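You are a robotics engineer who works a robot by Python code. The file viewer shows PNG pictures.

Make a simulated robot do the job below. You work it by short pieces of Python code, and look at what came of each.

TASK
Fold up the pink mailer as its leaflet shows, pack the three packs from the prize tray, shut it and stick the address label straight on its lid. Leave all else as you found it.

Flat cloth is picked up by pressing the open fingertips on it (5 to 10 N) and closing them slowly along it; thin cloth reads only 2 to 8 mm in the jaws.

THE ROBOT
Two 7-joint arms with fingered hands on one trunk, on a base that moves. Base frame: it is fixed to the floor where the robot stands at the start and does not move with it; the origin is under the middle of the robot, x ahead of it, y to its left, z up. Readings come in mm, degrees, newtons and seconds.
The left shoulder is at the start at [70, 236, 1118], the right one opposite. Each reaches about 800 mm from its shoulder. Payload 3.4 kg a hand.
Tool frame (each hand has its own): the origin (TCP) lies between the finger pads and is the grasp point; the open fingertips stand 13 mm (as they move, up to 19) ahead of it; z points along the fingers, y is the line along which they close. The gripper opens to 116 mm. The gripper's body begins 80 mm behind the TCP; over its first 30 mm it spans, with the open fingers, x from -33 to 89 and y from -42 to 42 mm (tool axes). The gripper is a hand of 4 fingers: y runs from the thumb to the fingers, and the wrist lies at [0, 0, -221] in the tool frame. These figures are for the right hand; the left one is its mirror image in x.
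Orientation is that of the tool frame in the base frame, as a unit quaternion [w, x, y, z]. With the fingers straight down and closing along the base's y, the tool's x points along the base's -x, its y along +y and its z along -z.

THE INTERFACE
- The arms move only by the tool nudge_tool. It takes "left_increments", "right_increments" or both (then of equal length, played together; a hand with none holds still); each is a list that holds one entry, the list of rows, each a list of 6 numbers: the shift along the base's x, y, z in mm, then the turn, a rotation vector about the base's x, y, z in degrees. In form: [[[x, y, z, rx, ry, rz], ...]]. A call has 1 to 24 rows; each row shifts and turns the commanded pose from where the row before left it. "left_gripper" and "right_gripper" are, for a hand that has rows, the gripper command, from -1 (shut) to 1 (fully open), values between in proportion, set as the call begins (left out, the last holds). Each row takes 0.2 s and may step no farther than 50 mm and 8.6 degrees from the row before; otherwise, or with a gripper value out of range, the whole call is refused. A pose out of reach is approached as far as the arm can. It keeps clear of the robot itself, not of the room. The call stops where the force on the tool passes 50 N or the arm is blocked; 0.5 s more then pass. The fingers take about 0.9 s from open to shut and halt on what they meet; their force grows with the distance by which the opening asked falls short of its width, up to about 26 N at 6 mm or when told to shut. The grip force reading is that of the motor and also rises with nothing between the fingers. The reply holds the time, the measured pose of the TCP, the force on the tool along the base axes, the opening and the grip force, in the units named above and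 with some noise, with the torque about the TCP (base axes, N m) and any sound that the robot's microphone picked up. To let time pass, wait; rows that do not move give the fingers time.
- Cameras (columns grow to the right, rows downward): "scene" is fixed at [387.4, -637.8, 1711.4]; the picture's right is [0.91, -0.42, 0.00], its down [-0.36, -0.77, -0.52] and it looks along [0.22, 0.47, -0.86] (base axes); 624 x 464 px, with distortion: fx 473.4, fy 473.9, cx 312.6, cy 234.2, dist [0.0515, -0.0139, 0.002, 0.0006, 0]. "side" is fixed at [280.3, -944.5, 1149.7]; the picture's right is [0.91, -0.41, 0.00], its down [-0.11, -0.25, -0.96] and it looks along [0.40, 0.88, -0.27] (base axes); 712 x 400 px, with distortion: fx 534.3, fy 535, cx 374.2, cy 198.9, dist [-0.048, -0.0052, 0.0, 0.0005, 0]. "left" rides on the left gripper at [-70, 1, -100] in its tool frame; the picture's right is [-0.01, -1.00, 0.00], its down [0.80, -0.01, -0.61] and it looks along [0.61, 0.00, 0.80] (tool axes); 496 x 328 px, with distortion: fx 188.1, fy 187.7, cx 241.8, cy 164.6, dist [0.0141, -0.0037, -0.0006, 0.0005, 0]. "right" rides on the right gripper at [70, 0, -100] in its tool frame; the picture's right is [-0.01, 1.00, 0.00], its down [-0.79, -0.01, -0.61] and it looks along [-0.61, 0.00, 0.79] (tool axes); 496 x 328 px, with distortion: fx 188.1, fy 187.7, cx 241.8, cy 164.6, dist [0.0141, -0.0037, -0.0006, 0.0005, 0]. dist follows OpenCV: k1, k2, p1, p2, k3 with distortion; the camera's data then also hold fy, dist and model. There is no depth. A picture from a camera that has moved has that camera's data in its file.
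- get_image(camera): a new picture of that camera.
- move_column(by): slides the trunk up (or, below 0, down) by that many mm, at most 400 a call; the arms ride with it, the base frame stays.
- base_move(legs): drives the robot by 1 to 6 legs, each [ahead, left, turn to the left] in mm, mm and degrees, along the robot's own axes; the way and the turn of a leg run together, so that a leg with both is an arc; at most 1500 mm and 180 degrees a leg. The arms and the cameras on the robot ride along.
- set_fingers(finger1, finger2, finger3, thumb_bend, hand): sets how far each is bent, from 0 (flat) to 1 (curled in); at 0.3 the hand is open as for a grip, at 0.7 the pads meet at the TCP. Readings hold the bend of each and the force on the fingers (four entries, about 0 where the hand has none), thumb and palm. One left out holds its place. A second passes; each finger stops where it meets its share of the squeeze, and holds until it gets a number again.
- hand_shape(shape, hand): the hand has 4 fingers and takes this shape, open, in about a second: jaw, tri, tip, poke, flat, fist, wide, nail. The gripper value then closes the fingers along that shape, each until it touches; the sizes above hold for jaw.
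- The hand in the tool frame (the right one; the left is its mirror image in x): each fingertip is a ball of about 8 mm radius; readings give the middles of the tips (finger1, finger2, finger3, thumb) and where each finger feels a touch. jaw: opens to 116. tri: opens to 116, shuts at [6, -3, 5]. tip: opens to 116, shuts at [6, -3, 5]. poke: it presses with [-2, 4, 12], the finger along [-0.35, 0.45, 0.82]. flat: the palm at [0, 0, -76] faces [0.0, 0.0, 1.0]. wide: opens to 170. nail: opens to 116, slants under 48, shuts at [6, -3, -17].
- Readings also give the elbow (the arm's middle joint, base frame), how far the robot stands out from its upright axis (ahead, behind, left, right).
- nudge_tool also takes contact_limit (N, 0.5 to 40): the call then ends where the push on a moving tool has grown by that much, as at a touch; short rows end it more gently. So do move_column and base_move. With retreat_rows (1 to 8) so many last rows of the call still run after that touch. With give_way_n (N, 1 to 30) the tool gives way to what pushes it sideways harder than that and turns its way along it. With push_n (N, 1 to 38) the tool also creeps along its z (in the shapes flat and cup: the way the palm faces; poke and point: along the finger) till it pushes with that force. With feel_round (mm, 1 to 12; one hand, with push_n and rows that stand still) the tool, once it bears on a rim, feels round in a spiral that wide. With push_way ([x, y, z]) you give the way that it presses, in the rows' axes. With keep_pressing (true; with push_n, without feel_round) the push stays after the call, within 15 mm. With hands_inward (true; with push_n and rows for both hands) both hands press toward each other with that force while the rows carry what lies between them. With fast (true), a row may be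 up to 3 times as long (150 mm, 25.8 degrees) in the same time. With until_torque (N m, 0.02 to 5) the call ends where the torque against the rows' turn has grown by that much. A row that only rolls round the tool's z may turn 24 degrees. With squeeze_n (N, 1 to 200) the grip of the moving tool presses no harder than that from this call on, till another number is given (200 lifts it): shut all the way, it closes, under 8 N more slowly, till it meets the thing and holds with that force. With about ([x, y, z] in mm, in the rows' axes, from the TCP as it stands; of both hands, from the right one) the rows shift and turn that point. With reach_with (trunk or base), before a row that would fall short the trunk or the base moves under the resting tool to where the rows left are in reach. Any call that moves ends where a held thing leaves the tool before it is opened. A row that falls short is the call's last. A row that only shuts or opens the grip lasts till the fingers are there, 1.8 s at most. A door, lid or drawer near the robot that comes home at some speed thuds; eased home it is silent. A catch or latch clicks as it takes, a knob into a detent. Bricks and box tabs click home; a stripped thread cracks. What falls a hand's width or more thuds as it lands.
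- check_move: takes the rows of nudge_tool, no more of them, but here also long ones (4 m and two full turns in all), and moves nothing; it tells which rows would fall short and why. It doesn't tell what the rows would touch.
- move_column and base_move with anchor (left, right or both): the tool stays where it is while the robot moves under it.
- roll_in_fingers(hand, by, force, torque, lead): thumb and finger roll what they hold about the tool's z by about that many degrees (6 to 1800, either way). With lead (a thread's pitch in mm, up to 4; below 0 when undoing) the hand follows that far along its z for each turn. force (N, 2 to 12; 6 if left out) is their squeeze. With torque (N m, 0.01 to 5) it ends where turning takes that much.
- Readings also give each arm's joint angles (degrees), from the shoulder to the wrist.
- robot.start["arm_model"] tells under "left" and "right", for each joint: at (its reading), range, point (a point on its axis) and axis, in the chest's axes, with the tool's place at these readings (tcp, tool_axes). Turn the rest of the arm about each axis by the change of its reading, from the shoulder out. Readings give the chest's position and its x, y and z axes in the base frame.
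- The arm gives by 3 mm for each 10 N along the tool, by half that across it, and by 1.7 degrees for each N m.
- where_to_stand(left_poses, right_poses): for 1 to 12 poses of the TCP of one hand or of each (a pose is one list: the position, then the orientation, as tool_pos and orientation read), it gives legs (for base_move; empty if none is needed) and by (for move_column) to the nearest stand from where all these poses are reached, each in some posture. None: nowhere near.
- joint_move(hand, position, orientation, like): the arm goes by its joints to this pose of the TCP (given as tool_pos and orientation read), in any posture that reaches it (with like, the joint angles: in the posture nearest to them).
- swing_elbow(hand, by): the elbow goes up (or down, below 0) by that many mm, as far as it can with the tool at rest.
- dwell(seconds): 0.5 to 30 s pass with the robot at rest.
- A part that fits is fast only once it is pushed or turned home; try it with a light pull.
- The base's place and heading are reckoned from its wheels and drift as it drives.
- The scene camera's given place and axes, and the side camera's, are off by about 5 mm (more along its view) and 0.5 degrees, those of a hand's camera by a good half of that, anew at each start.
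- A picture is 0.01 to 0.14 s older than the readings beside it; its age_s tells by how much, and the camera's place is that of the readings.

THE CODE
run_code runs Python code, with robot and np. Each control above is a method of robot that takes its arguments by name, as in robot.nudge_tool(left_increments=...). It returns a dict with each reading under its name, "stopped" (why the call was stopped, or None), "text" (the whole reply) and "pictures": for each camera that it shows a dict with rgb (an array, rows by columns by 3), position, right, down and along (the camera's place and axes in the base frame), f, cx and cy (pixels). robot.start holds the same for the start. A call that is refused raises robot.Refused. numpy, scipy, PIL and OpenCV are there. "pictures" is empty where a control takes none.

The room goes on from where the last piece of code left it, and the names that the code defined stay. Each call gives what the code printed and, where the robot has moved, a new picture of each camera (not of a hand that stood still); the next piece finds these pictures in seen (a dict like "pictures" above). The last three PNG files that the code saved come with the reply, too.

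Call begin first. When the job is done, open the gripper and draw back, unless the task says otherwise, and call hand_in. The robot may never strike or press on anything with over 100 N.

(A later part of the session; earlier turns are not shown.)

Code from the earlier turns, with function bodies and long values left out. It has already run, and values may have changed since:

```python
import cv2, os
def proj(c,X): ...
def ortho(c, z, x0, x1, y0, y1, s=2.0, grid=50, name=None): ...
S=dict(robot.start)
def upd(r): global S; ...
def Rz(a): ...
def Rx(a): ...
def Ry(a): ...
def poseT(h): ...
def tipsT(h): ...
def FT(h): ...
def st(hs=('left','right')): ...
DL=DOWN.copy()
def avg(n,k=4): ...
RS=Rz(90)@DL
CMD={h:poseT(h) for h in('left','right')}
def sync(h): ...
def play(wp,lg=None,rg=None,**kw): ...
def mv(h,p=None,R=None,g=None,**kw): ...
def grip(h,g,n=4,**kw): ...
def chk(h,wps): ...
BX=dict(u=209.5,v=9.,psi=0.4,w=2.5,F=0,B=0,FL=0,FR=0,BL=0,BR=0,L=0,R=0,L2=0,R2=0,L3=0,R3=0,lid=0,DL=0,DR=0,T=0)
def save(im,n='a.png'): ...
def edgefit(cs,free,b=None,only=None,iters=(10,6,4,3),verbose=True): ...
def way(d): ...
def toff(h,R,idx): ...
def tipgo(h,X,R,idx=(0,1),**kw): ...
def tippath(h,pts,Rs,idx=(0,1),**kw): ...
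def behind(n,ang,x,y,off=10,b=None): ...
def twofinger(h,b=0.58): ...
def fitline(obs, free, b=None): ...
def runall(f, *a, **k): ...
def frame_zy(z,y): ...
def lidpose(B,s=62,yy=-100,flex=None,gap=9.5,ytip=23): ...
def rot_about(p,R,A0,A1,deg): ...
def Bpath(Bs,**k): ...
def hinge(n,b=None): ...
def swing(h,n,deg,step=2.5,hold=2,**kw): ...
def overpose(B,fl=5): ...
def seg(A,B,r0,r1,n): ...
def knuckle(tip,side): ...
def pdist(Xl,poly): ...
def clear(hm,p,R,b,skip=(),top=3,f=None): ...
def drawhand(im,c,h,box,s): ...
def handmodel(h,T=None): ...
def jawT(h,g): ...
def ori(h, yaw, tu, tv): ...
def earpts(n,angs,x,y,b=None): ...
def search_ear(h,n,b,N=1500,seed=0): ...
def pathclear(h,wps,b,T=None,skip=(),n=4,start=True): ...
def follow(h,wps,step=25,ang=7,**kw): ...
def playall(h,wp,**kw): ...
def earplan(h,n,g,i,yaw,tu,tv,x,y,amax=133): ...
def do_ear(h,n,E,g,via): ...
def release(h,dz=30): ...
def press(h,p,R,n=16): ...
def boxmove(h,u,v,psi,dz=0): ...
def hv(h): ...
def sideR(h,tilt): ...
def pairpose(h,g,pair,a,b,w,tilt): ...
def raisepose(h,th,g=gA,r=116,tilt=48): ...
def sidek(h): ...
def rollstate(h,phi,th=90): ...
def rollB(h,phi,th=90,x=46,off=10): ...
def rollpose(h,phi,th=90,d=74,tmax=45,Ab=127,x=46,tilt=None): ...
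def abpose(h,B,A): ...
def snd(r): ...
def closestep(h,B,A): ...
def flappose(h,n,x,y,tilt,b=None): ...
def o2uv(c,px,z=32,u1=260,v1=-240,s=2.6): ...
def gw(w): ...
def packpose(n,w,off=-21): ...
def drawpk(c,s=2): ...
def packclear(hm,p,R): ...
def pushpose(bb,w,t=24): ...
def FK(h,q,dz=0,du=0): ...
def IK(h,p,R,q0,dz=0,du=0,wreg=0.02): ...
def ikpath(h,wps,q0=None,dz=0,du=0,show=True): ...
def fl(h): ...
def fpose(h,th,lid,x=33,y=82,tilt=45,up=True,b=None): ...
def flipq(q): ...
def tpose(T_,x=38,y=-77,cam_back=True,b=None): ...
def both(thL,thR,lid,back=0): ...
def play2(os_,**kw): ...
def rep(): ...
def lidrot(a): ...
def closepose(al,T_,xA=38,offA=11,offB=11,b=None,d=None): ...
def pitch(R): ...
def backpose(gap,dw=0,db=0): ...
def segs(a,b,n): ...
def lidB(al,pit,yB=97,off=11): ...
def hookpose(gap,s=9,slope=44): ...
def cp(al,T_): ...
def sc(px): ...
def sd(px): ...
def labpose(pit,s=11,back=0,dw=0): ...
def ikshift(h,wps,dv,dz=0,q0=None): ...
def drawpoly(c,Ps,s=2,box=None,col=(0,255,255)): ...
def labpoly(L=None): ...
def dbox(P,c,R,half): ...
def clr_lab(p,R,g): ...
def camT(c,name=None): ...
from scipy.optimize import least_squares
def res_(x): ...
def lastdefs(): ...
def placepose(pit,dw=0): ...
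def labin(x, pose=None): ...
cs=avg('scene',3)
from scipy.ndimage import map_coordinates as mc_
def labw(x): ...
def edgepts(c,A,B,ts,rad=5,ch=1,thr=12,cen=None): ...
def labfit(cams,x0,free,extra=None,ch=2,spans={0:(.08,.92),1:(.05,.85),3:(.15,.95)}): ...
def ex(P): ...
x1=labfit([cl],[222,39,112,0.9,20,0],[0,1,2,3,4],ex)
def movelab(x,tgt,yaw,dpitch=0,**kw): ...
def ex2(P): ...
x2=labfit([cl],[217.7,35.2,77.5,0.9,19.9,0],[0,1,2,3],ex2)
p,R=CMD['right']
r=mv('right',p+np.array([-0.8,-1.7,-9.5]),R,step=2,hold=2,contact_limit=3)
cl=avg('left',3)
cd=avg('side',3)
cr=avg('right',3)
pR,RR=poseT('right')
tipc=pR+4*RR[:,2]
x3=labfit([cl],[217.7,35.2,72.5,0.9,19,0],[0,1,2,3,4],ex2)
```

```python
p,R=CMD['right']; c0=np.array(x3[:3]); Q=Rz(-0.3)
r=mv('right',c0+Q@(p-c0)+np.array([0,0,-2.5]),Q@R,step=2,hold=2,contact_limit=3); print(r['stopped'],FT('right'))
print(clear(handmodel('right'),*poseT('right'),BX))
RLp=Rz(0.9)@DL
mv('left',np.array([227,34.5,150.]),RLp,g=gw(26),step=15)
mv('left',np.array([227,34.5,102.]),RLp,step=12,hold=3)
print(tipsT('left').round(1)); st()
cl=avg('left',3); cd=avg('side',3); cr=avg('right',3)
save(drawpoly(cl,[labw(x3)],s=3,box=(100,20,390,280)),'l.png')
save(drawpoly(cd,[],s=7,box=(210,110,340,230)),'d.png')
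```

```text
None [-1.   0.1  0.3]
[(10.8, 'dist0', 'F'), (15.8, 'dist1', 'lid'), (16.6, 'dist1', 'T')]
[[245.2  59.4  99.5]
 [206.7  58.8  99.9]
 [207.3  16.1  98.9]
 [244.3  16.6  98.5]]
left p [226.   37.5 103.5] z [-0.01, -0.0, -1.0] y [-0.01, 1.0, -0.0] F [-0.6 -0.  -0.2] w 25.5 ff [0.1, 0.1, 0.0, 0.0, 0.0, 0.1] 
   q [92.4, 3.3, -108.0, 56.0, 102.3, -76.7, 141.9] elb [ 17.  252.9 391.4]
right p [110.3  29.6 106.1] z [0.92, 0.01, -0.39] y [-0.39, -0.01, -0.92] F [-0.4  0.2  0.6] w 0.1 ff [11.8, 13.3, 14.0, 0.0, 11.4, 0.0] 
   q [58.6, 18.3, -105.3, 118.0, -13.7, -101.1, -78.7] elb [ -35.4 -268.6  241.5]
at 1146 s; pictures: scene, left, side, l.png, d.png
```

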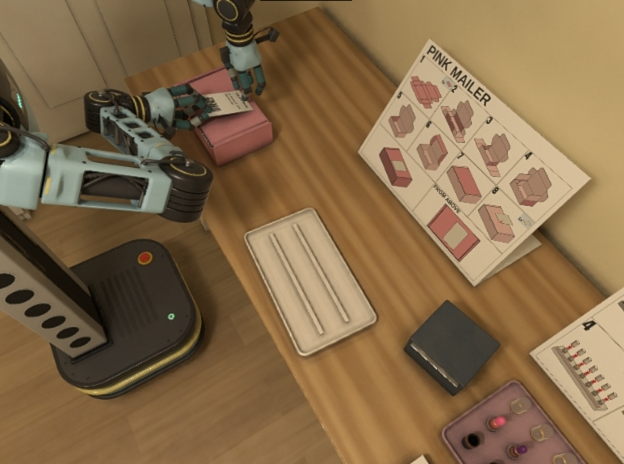

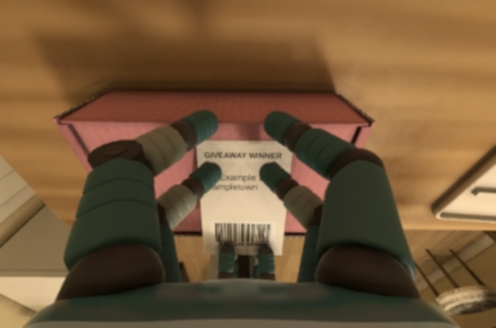

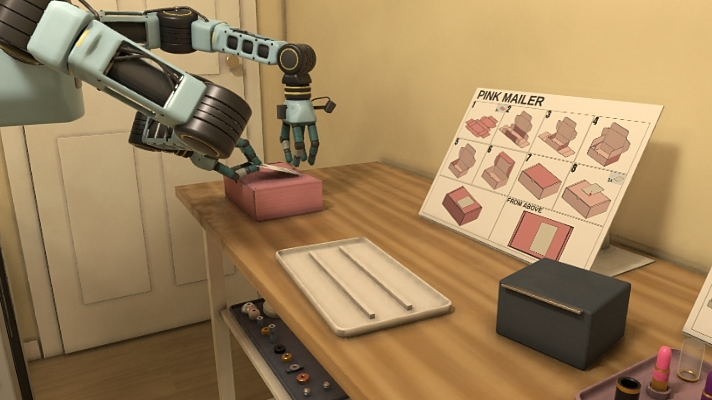

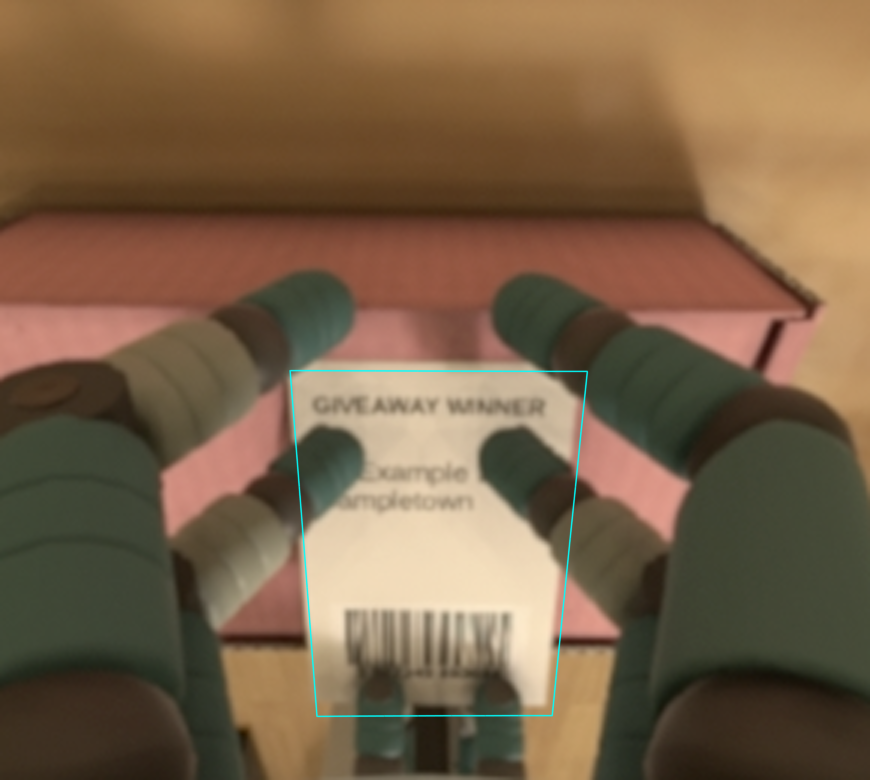

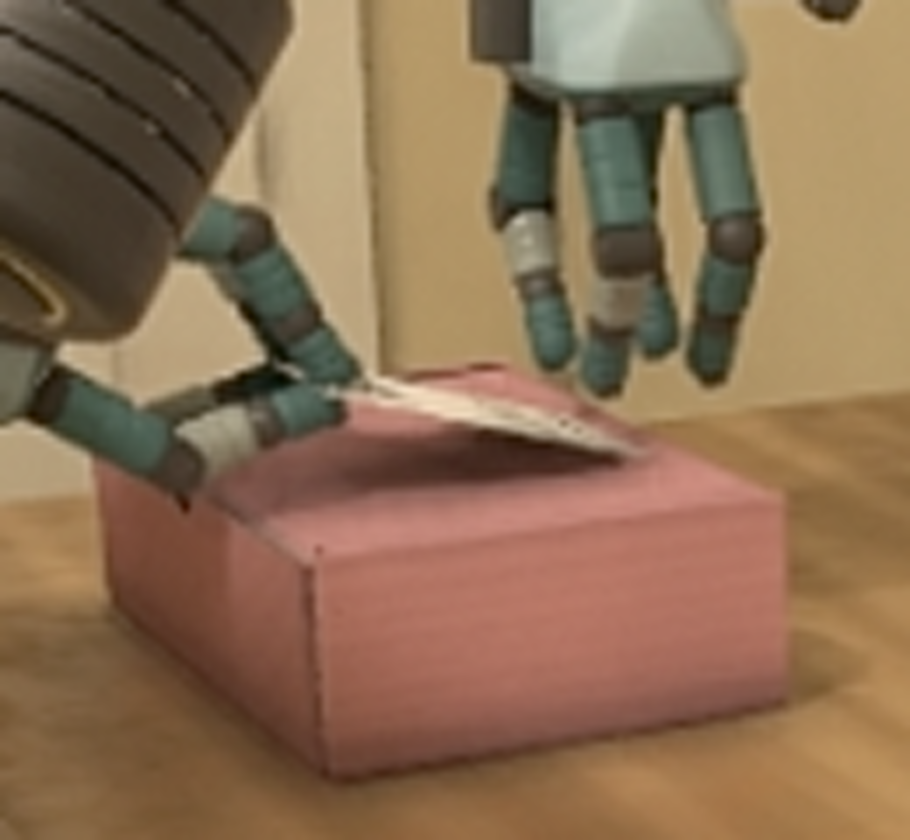

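```python
mv('left',np.array([228,32.5,94.]),RLp,step=5,hold=1)
r=mv('left',np.array([228,32.5,82.]),RLp,step=1,contact_limit=2); print(r['stopped'],snd(r))
r=upd(robot.dwell(seconds=0.6)); print(FT('left'),FT('right'),S['left_finger forces'],S['right_finger forces'],tipsT('left').round(1)); st()
cl=avg('left',3); cd=avg('side',3); cr=avg('right',3)
save(drawpoly(cl,[],s=3,box=(100,20,390,280)),'l.png')
save(drawpoly(cr,[],s=5,box=(165,25,385,215)),'r.png')
save(drawpoly(cd,[],s=7,box=(210,110,340,230)),'d.png')
```

```text
STOP: stopped in row 8 (left hand): the force on the tool changed by as much as was asked; the commanded pose now lies on the row's line, as far along as the tool got
stopped in row 8 (left hand): the force on the tool changed by as much as was asked; the commanded pose now lies on the row's line, as far along as the tool got []
[ 0.7 -0.6 -0.1] [ 0.2 -0.1  0.4] [0.0, 0.0, 0.2, 0.1, 0.0, 0.0] [11.9, 13.1, 14.1, 0.0, 11.3, 0.0] [[246.6  58.1  86.4]
 [208.1  57.4  86.8]
 [208.7  14.7  85.8]
 [245.7  15.3  85.4]]
left p [227.5  36.2  90.4] z [-0.01, -0.0, -1.0] y [-0.01, 1.0, -0.0] F [ 0.7 -0.6 -0.1] w 26.0 ff [0.0, 0.0, 0.2, 0.1, 0.0, 0.0] 
   q [90.5, 2.0, -108.1, 53.5, 101.5, -75.9, 141.0] elb [ 15.9 244.4 379.8]
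right p [110.3  29.5 106.1] z [0.92, 0.01, -0.39] y [-0.39, -0.01, -0.92] F [ 0.2 -0.1  0.4] w 0.1 ff [11.9, 13.1, 14.1, 0.0, 11.3, 0.0] 
   q [58.6, 18.3, -105.3, 118.0, -13.7, -101.1, -78.7] elb [ -35.4 -268.6  241.5]
at 1150 s; pictures: scene, left, side, l.png, r.png, d.png
```

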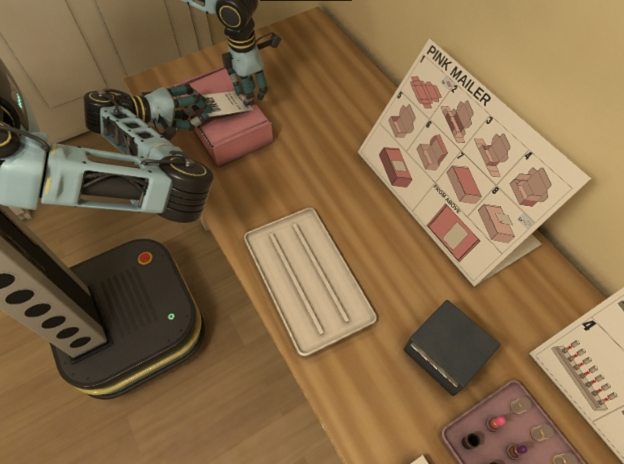

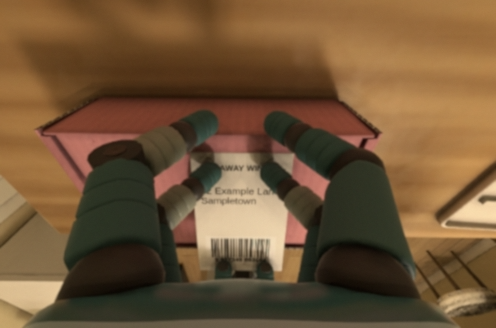

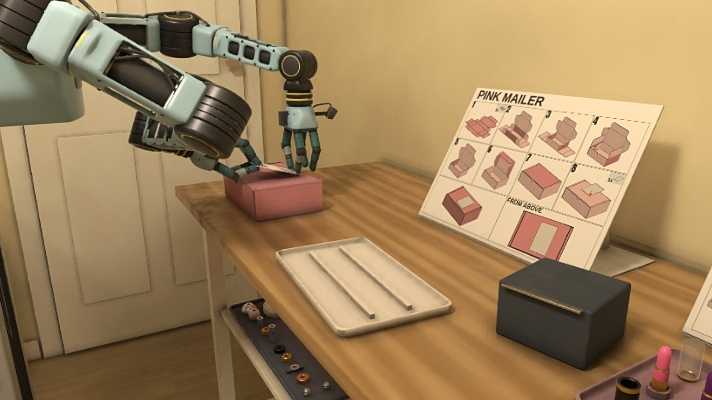

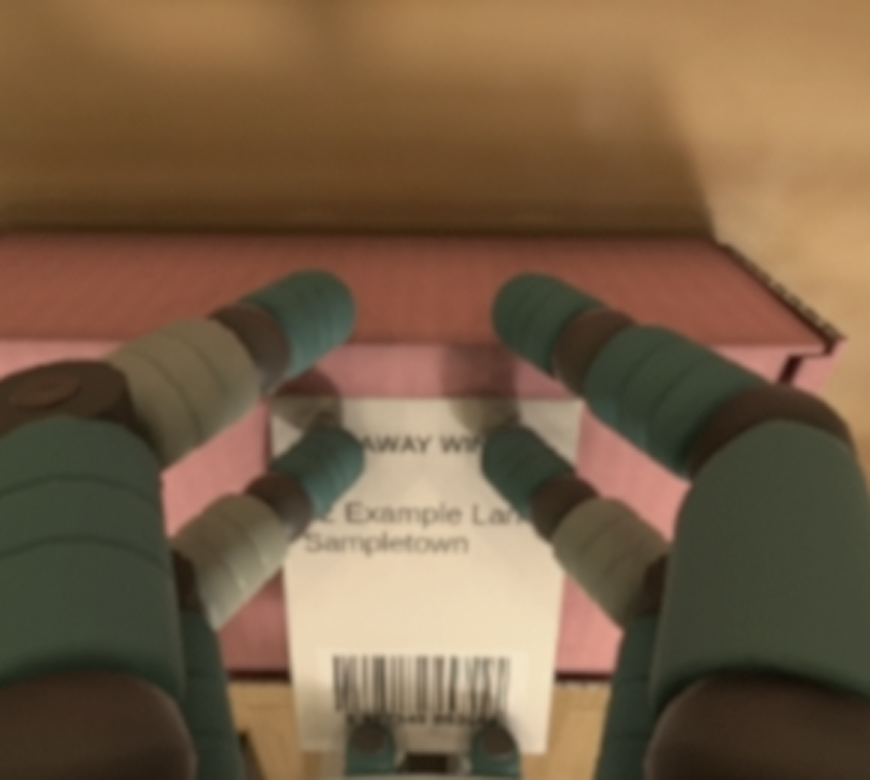

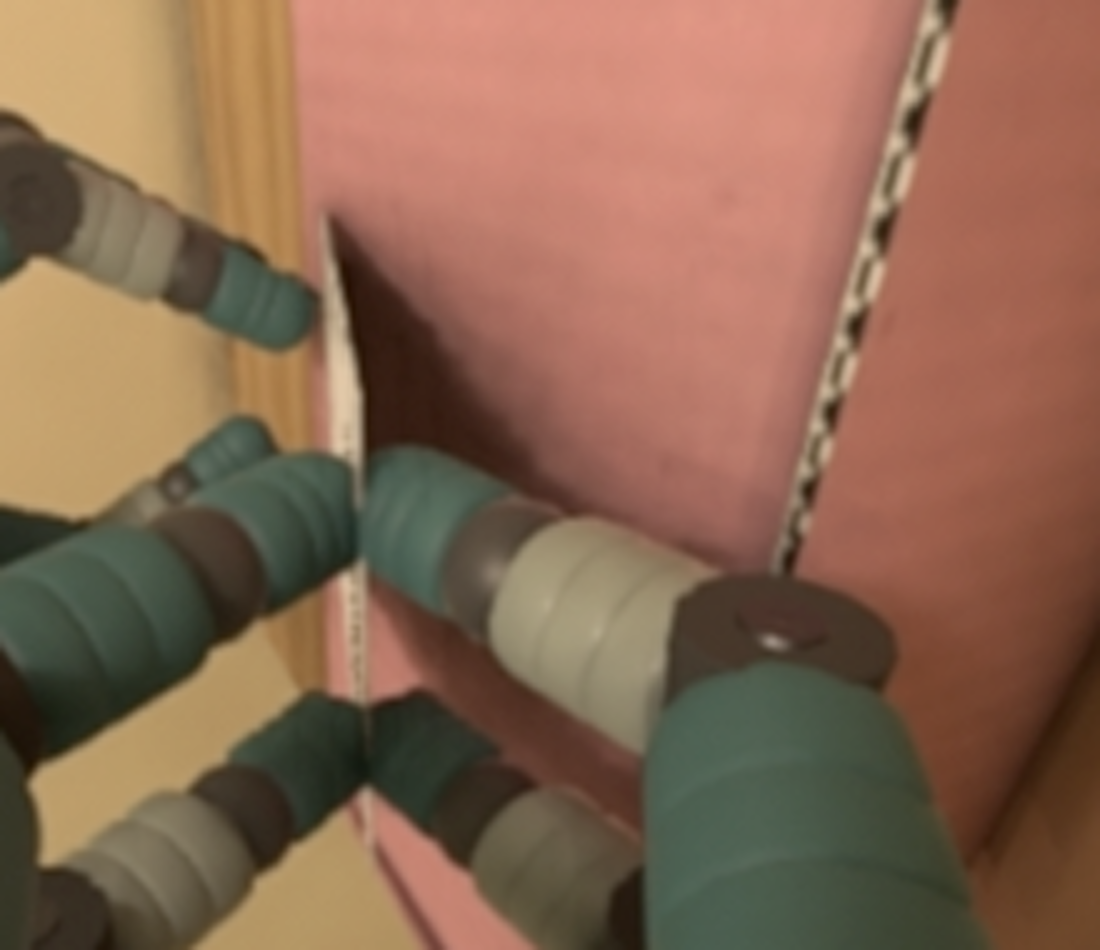

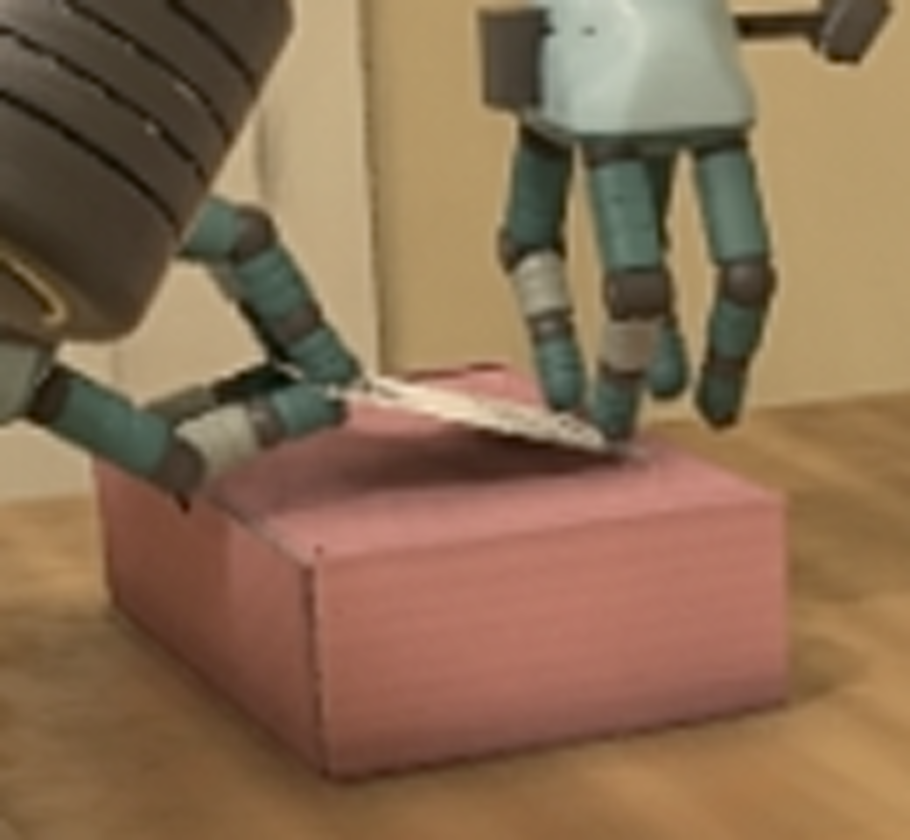

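```python
r=play({'left':[CMD['left']]*8},push_n=4,keep_pressing=True); print(r['stopped'],snd(r))
print(FT('left'),FT('right'),S['left_finger forces'],S['right_finger forces'],tipsT('left').round(1)); st()
cl=avg('left',2); cd=avg('side',2); cr=avg('right',2)
save(drawpoly(cl,[],s=3,box=(100,20,390,280)),'l.png')
save(drawpoly(cr,[],s=5,box=(165,25,385,215)),'r.png')
save(drawpoly(cd,[],s=7,box=(210,110,340,230)),'d.png')
```

```text
None []
[0.4 0.1 4.5] [ 0.4 -0.1 -0.2] [0.1, 1.7, 2.1, 0.0, 0.0, 0.0] [12.4, 12.8, 14.4, 0.0, 10.9, 0.1] [[246.3  57.9  86.1]
 [208.1  56.8  85. ]
 [208.4  14.6  85.5]
 [245.4  15.1  85.1]]
left p [227.2  36.   90.1] z [-0.01, -0.0, -1.0] y [-0.01, 1.0, -0.0] F [0.4 0.1 4.5] w 25.2 ff [0.1, 1.7, 2.1, 0.0, 0.0, 0.0] 
   q [90.3, 2.0, -108.0, 53.2, 101.5, -76.0, 140.8] elb [ 15.9 244.4 379.8]
right p [110.2  29.4 106.1] z [0.92, 0.02, -0.39] y [-0.39, -0.01, -0.92] F [ 0.4 -0.1 -0.2] w 0.1 ff [12.4, 12.8, 14.4, 0.0, 10.9, 0.1] 
   q [58.6, 18.3, -105.2, 118.0, -13.7, -101.0, -78.6] elb [ -35.4 -268.6  241.5]
at 1152 s; pictures: scene, side, l.png, r.png, d.png
```

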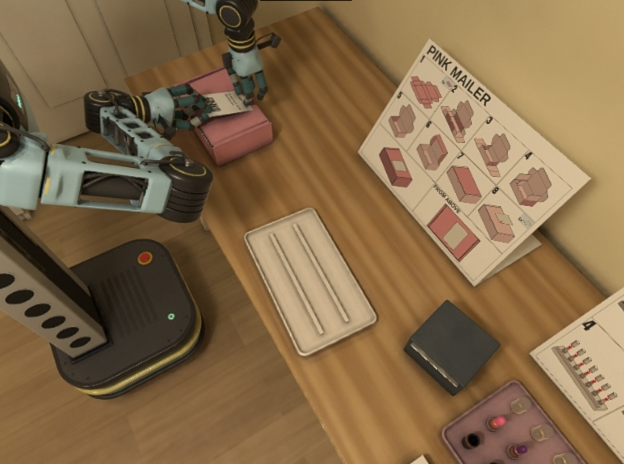

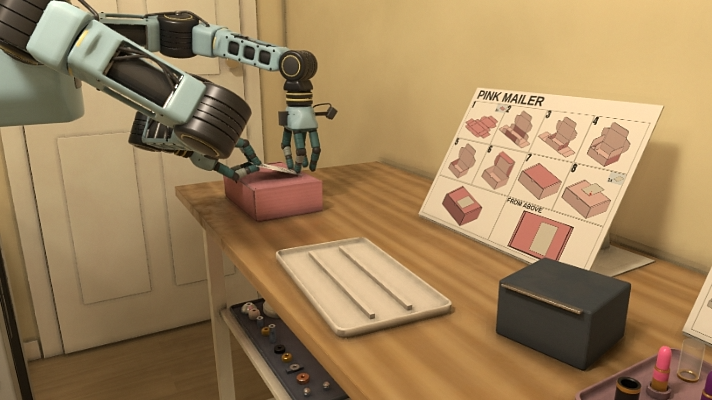

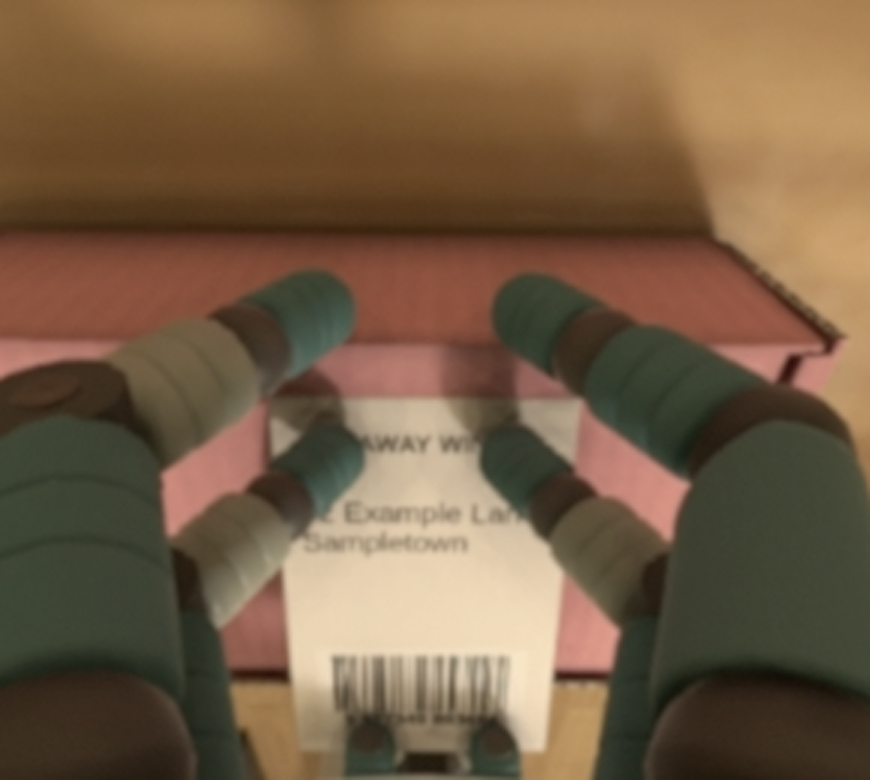

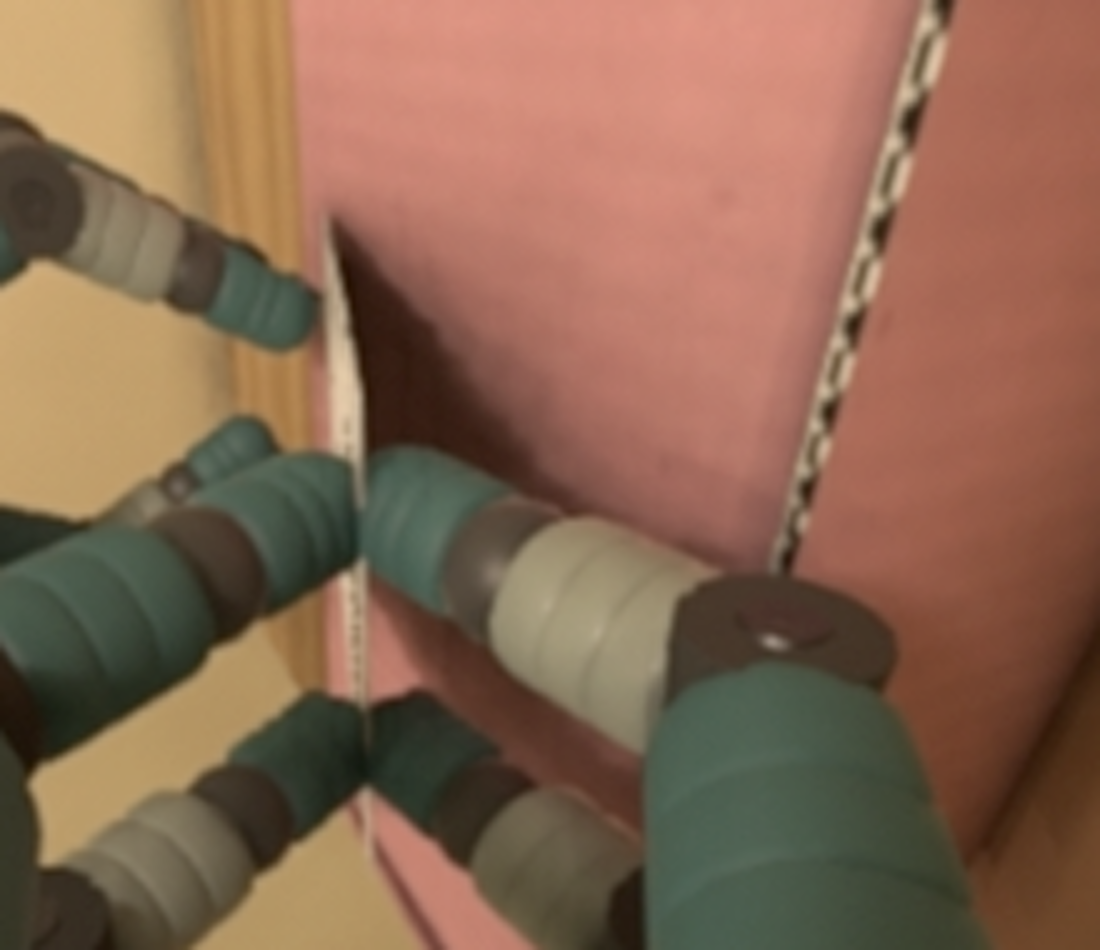

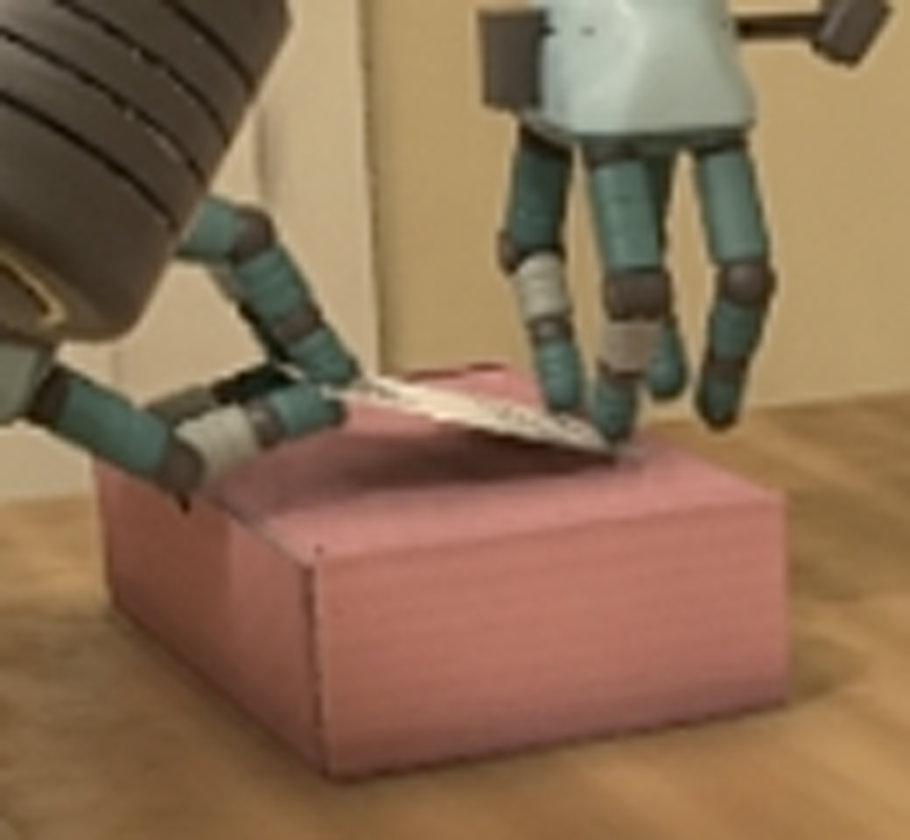

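```python
r=grip('right',gw(6),4,squeeze_n=200); print(r['stopped'],snd(r),FT('left'),FT('right'),S['left_finger forces'],S['right_finger forces'])
cr=avg('right',2); save(drawpoly(cr,[],s=4,box=(165,25,385,215)),'r0.png')
p,R=CMD['right']
r=runall(mv,'right',p+np.array([-26,0,0]),R,step=2,hold=2); print(r['stopped'],snd(r),FT('left'),FT('right'),S['left_finger forces'],S['right_finger forces'])
st()
cl=avg('left',2); cd=avg('side',2); cr=avg('right',2)
save(drawpoly(cr,[],s=4,box=(165,25,385,215)),'r.png')
save(drawpoly(cl,[],s=3,box=(100,20,390,280)),'l.png')
```

```text
None [] [0.5 0.1 3.5] [ 0.   0.2 -0.5] [0.0, 0.3, 2.8, 0.0, 0.0, 0.1] [0.3, 0.1, 0.1, 0.1, 0.0, 0.1]
None [] [-0.9  0.1  3.3] [-0.5  0.6 -0.3] [0.0, 1.1, 2.7, 0.1, 0.1, 0.0] [0.1, 0.1, 0.0, 0.1, 0.0, 0.0]
left p [227.8  36.2  83.7] z [-0.01, 0.0, -1.0] y [-0.01, 1.0, 0.0] F [-0.9  0.1  3.3] w 25.8 ff [0.0, 1.1, 2.7, 0.1, 0.1, 0.0] 
   q [89.8, 1.9, -108.1, 53.1, 101.1, -75.5, 140.9] elb [ 13.2 243.3 374.7]
right p [ 84.6  29.1 107.2] z [0.92, 0.01, -0.39] y [-0.39, -0.01, -0.92] F [-0.5  0.6 -0.3] w 6.3 ff [0.1, 0.1, 0.0, 0.1, 0.0, 0.0] 
   q [57.1, 17.4, -106.9, 121.0, -15.6, -105.4, -78.6] elb [ -39.9 -265.4  233.6]
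at 1156 s; pictures: scene, right, left, side, r0.png, r.png, l.png
```

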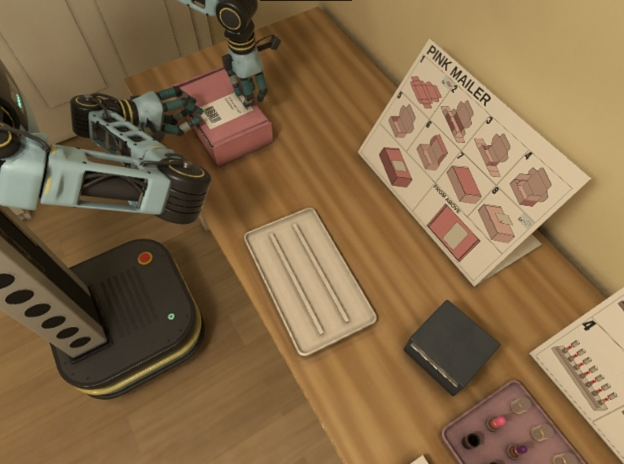

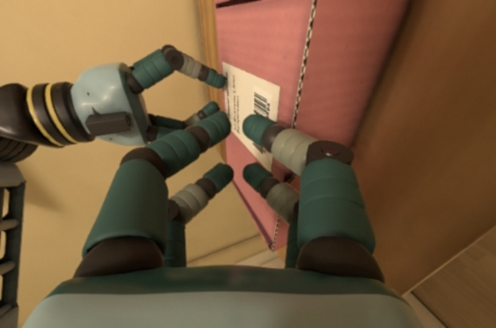

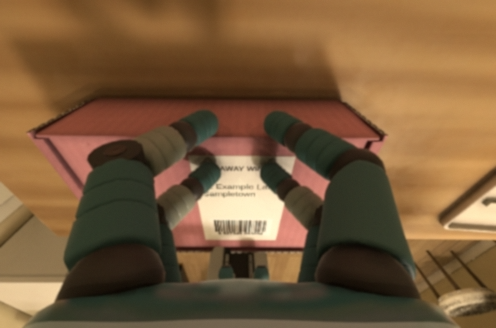

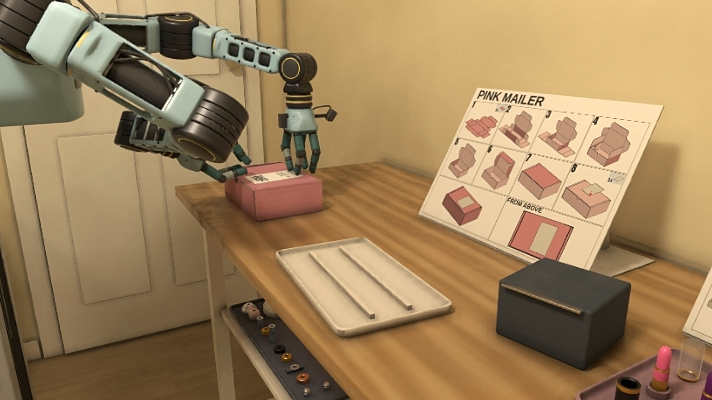

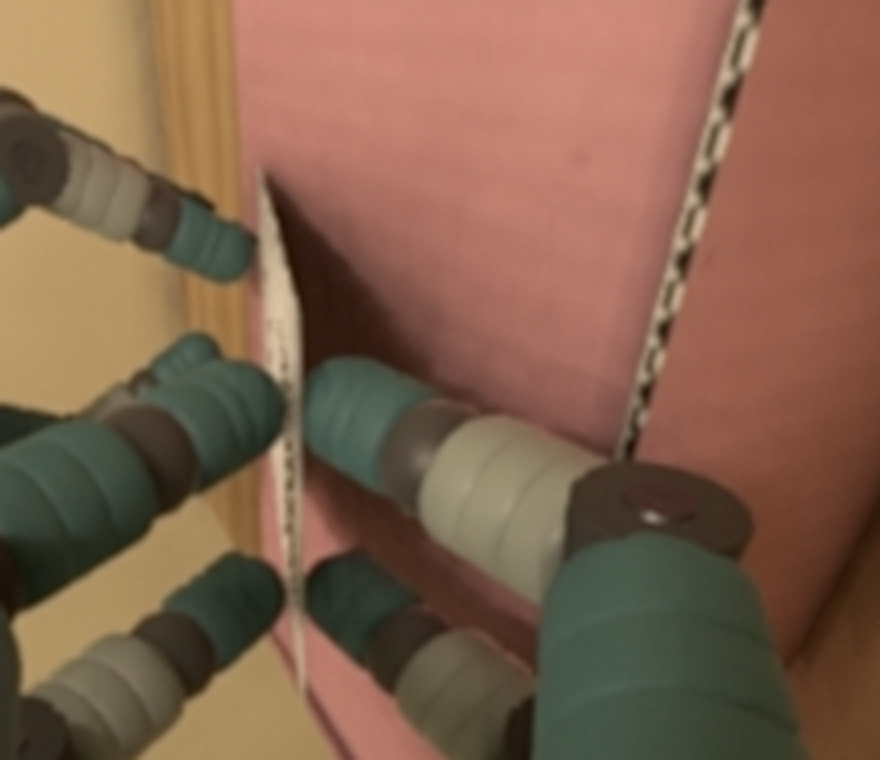

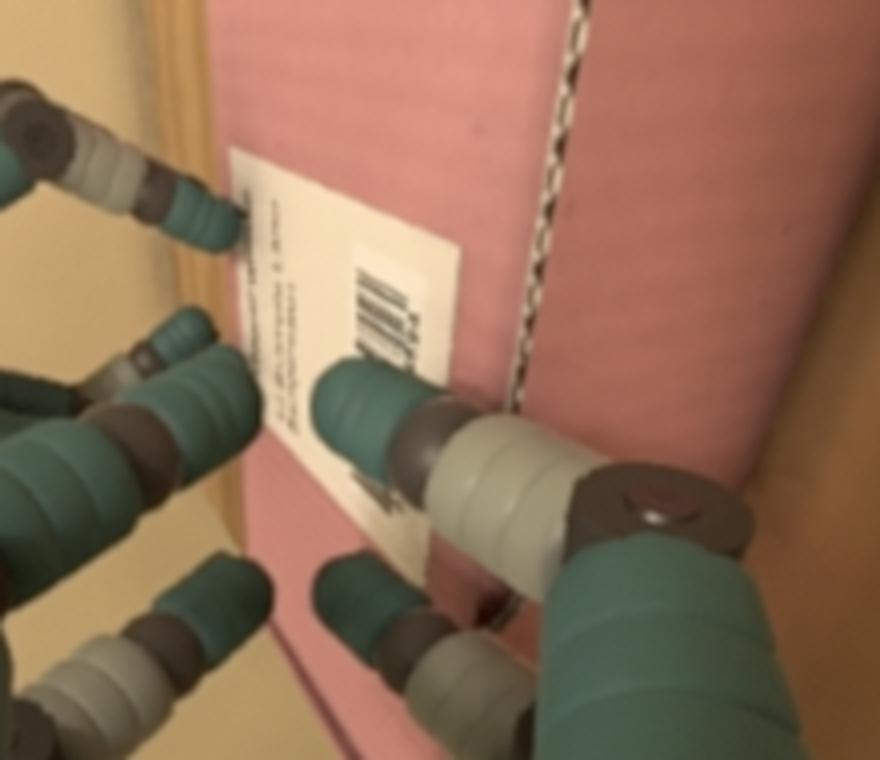

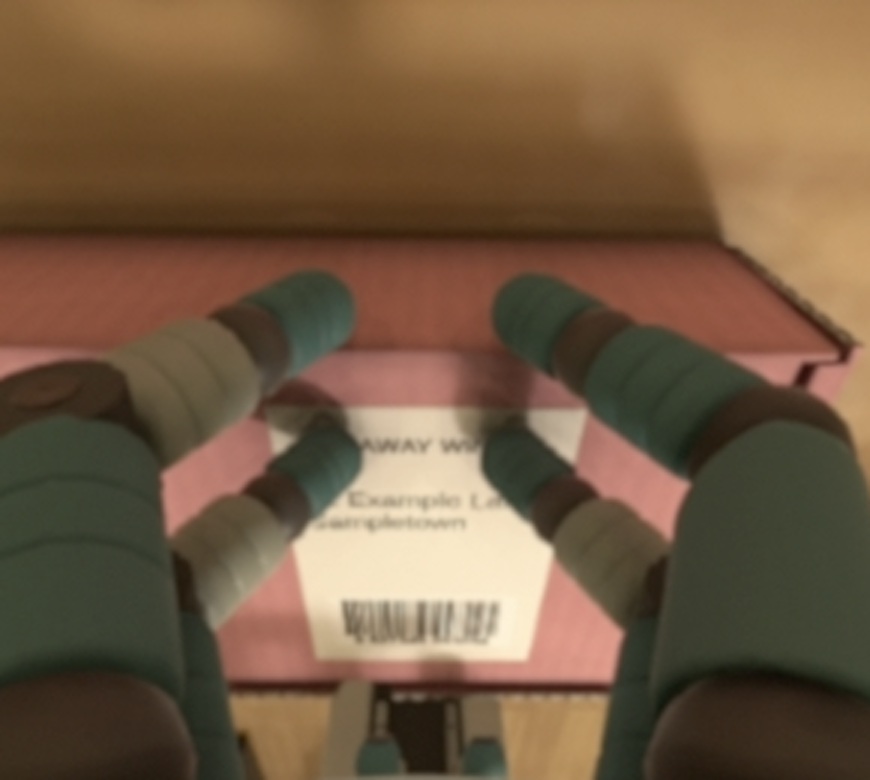

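```python
p,R=CMD['right']
w=[(np.array([92,0,135.]),R),(np.array([130,-80,165.]),R),(np.array([175,-150,180.]),Ry(30-90)@RS)]
print(chk('right',w)[:150])
follow('right',w,step=15,ang=4); 
sync('left'); p,R=CMD['left']
runall(mv,'left',p+np.array([0,0,20]),R,step=4)
runall(mv,'left',np.array([215,40,185.]),DL,g=1,step=18,hold=3); st()
cl=avg('left',4)
im=ortho(cl,70.3,60,260,-80,190,4,name='lo.png')
x4=labfit([cl],[217,34.8,71.5,0.9,-2,0],[0,1,2,3],spans={0:(.08,.92),1:(.05,.95),2:(.08,.92),3:(.05,.95)})
cd=avg('side',3); save(drawpoly(cd,[],s=7,box=(210,130,340,230)),'d.png')
```

```text
every row is in reach
right fingertips at the last pose, as now bent (base frame): [[583.0, 10.0, 970.0], [580.0, 47.0, 970.0], [590.0, 48.0, 989.0], 
left p [214.8  42.1 181.2] z [0.0, -0.0, -1.0] y [-0.0, 1.0, -0.0] F [-0.5 -0.4  0.4] w 115.8 ff [0.0, 0.0, 0.0, 0.0, 0.0, 0.1] 
   q [100.3, 8.3, -103.6, 64.6, 104.3, -83.4, 144.9] elb [  9.9 277.8 433.5]
right p [ 176.6 -150.4  180.3] z [0.87, 0.0, -0.5] y [-0.5, 0.0, -0.87] F [ 0.1 -0.8 -0.1] w 6.3 ff [0.0, 0.0, 0.0, 0.0, 0.0, 0.1] 
   q [73.0, 61.4, -94.8, 136.7, 8.9, -74.7, -90.2] elb [-114.9 -433.2  340.8]
labfit 56 [216.1  34.1  71.5   0.9  -2.    0. ] med 0.07
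at 1165 s; pictures: scene, right, left, side, lo.png, d.png
```

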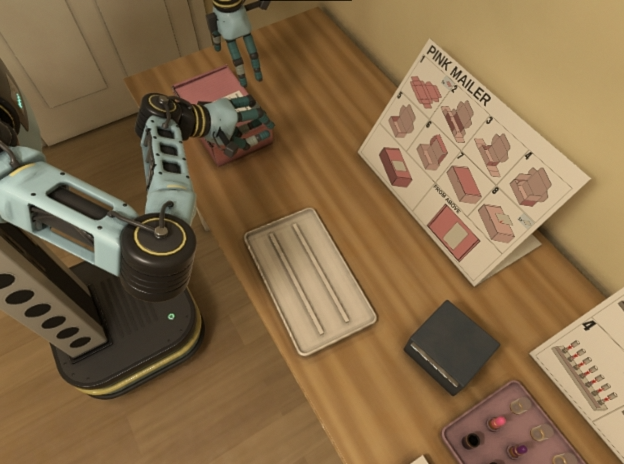

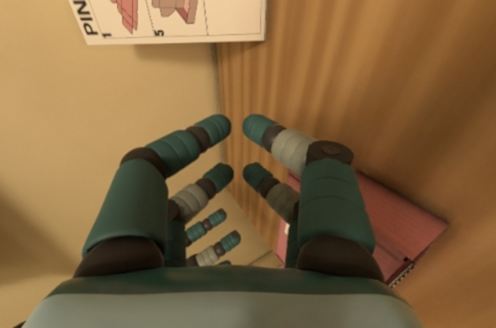

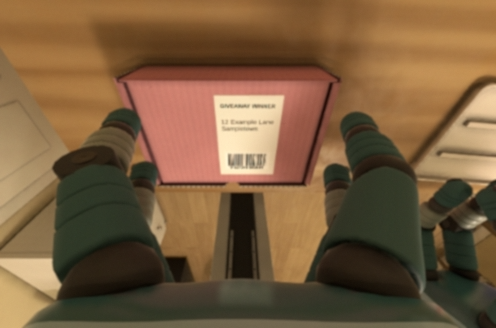

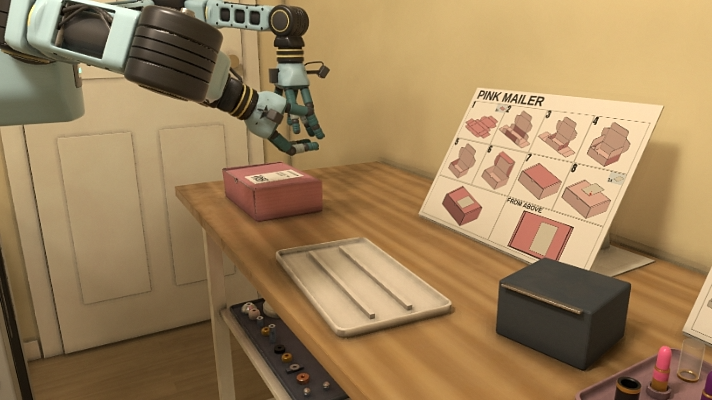

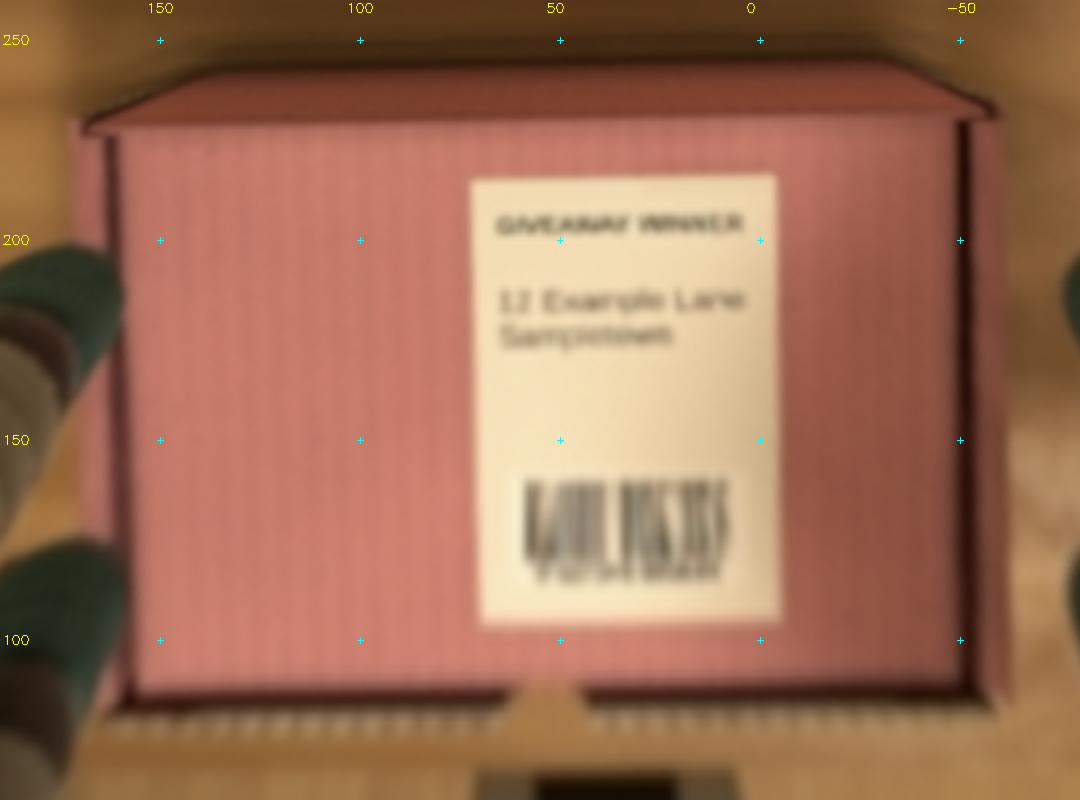

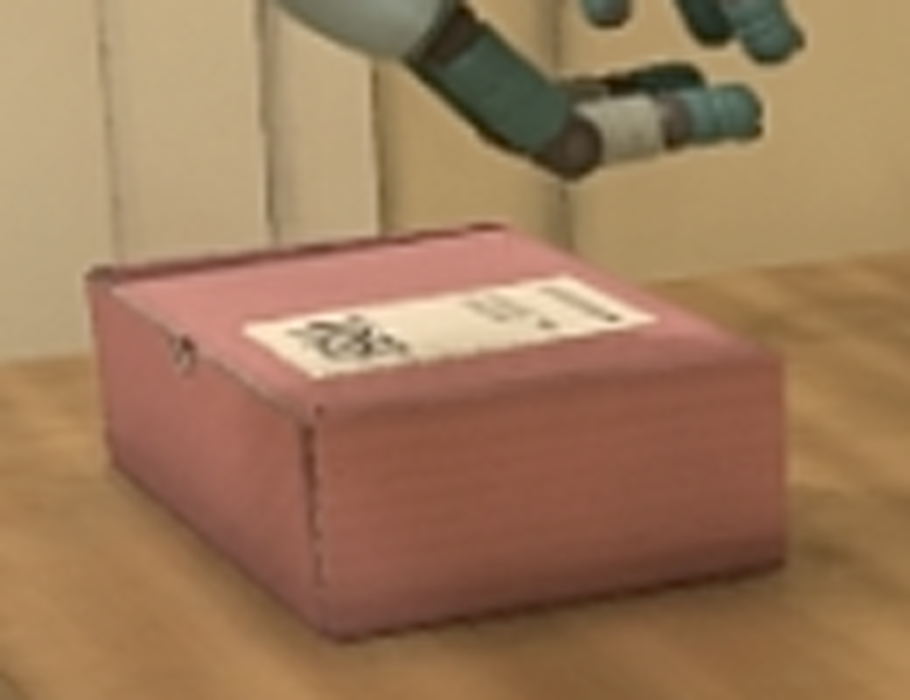

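```python
RLp=Rz(0.9)@DL
runall(mv,'left',np.array([187,33.5,125.]),RLp,g=gw(34),step=18)
for a_,gw_,n_ in ((187,34,8),(160,2,8),(132,34,8)):
    v_=33.5-(160-a_)*0.016
    runall(mv,'left',np.array([a_,v_,100.]),RLp,g=gw(gw_),step=12,hold=2)
    e=poseT('left')[0]-CMD['left'][0]
    runall(mv,'left',np.array([a_-e[0],v_-e[1],88.5-e[2]]),RLp,step=4,hold=1)
    r=play({'left':[CMD['left']]*14},push_n=n_)
    print(a_,r['stopped'],snd(r),FT('left'),S['left_finger forces'],poseT('left')[0].round(1))
    sync('left'); p,R=CMD['left']; runall(mv,'left',np.r_[p[:2],100.],RLp,step=4)
st()
```

```text
187 None [] [ 0.2 -1.1  9. ] [5.3, 0.1, 0.0, 0.0, 3.3, 0.0] [188.1  33.9  83.7]
160 None [] [-2.1  1.3  9.2] [0.0, 0.0, 0.0, 0.0, 0.0, 0.1] [161.5  34.   82.4]
132 None [] [-0.9 -0.   7.6] [4.9, 0.1, 0.0, 0.1, 3.5, 0.0] [131.6  34.1  82.5]
left p [131.1  32.1  95.5] z [-0.01, -0.01, -1.0] y [-0.01, 1.0, -0.01] F [ 0.9  0.6 -0.9] w 33.9 ff [0.1, 0.1, 0.0, 0.0, 0.0, 0.1] 
   q [93.6, 14.9, -106.6, 87.9, 94.4, -74.2, 163.0] elb [ 14.1 305.9 398.3]
right p [ 175.3 -150.9  181.3] z [0.87, 0.0, -0.5] y [-0.5, -0.0, -0.87] F [0.  0.3 0. ] w 6.3 ff [0.1, 0.0, 0.1, 0.0, 0.1, 0.0] 
   q [73.0, 61.4, -94.8, 136.7, 8.9, -74.7, -90.2] elb [-117.8 -436.7  341.9]
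at 1186 s; pictures: scene, left, side
```

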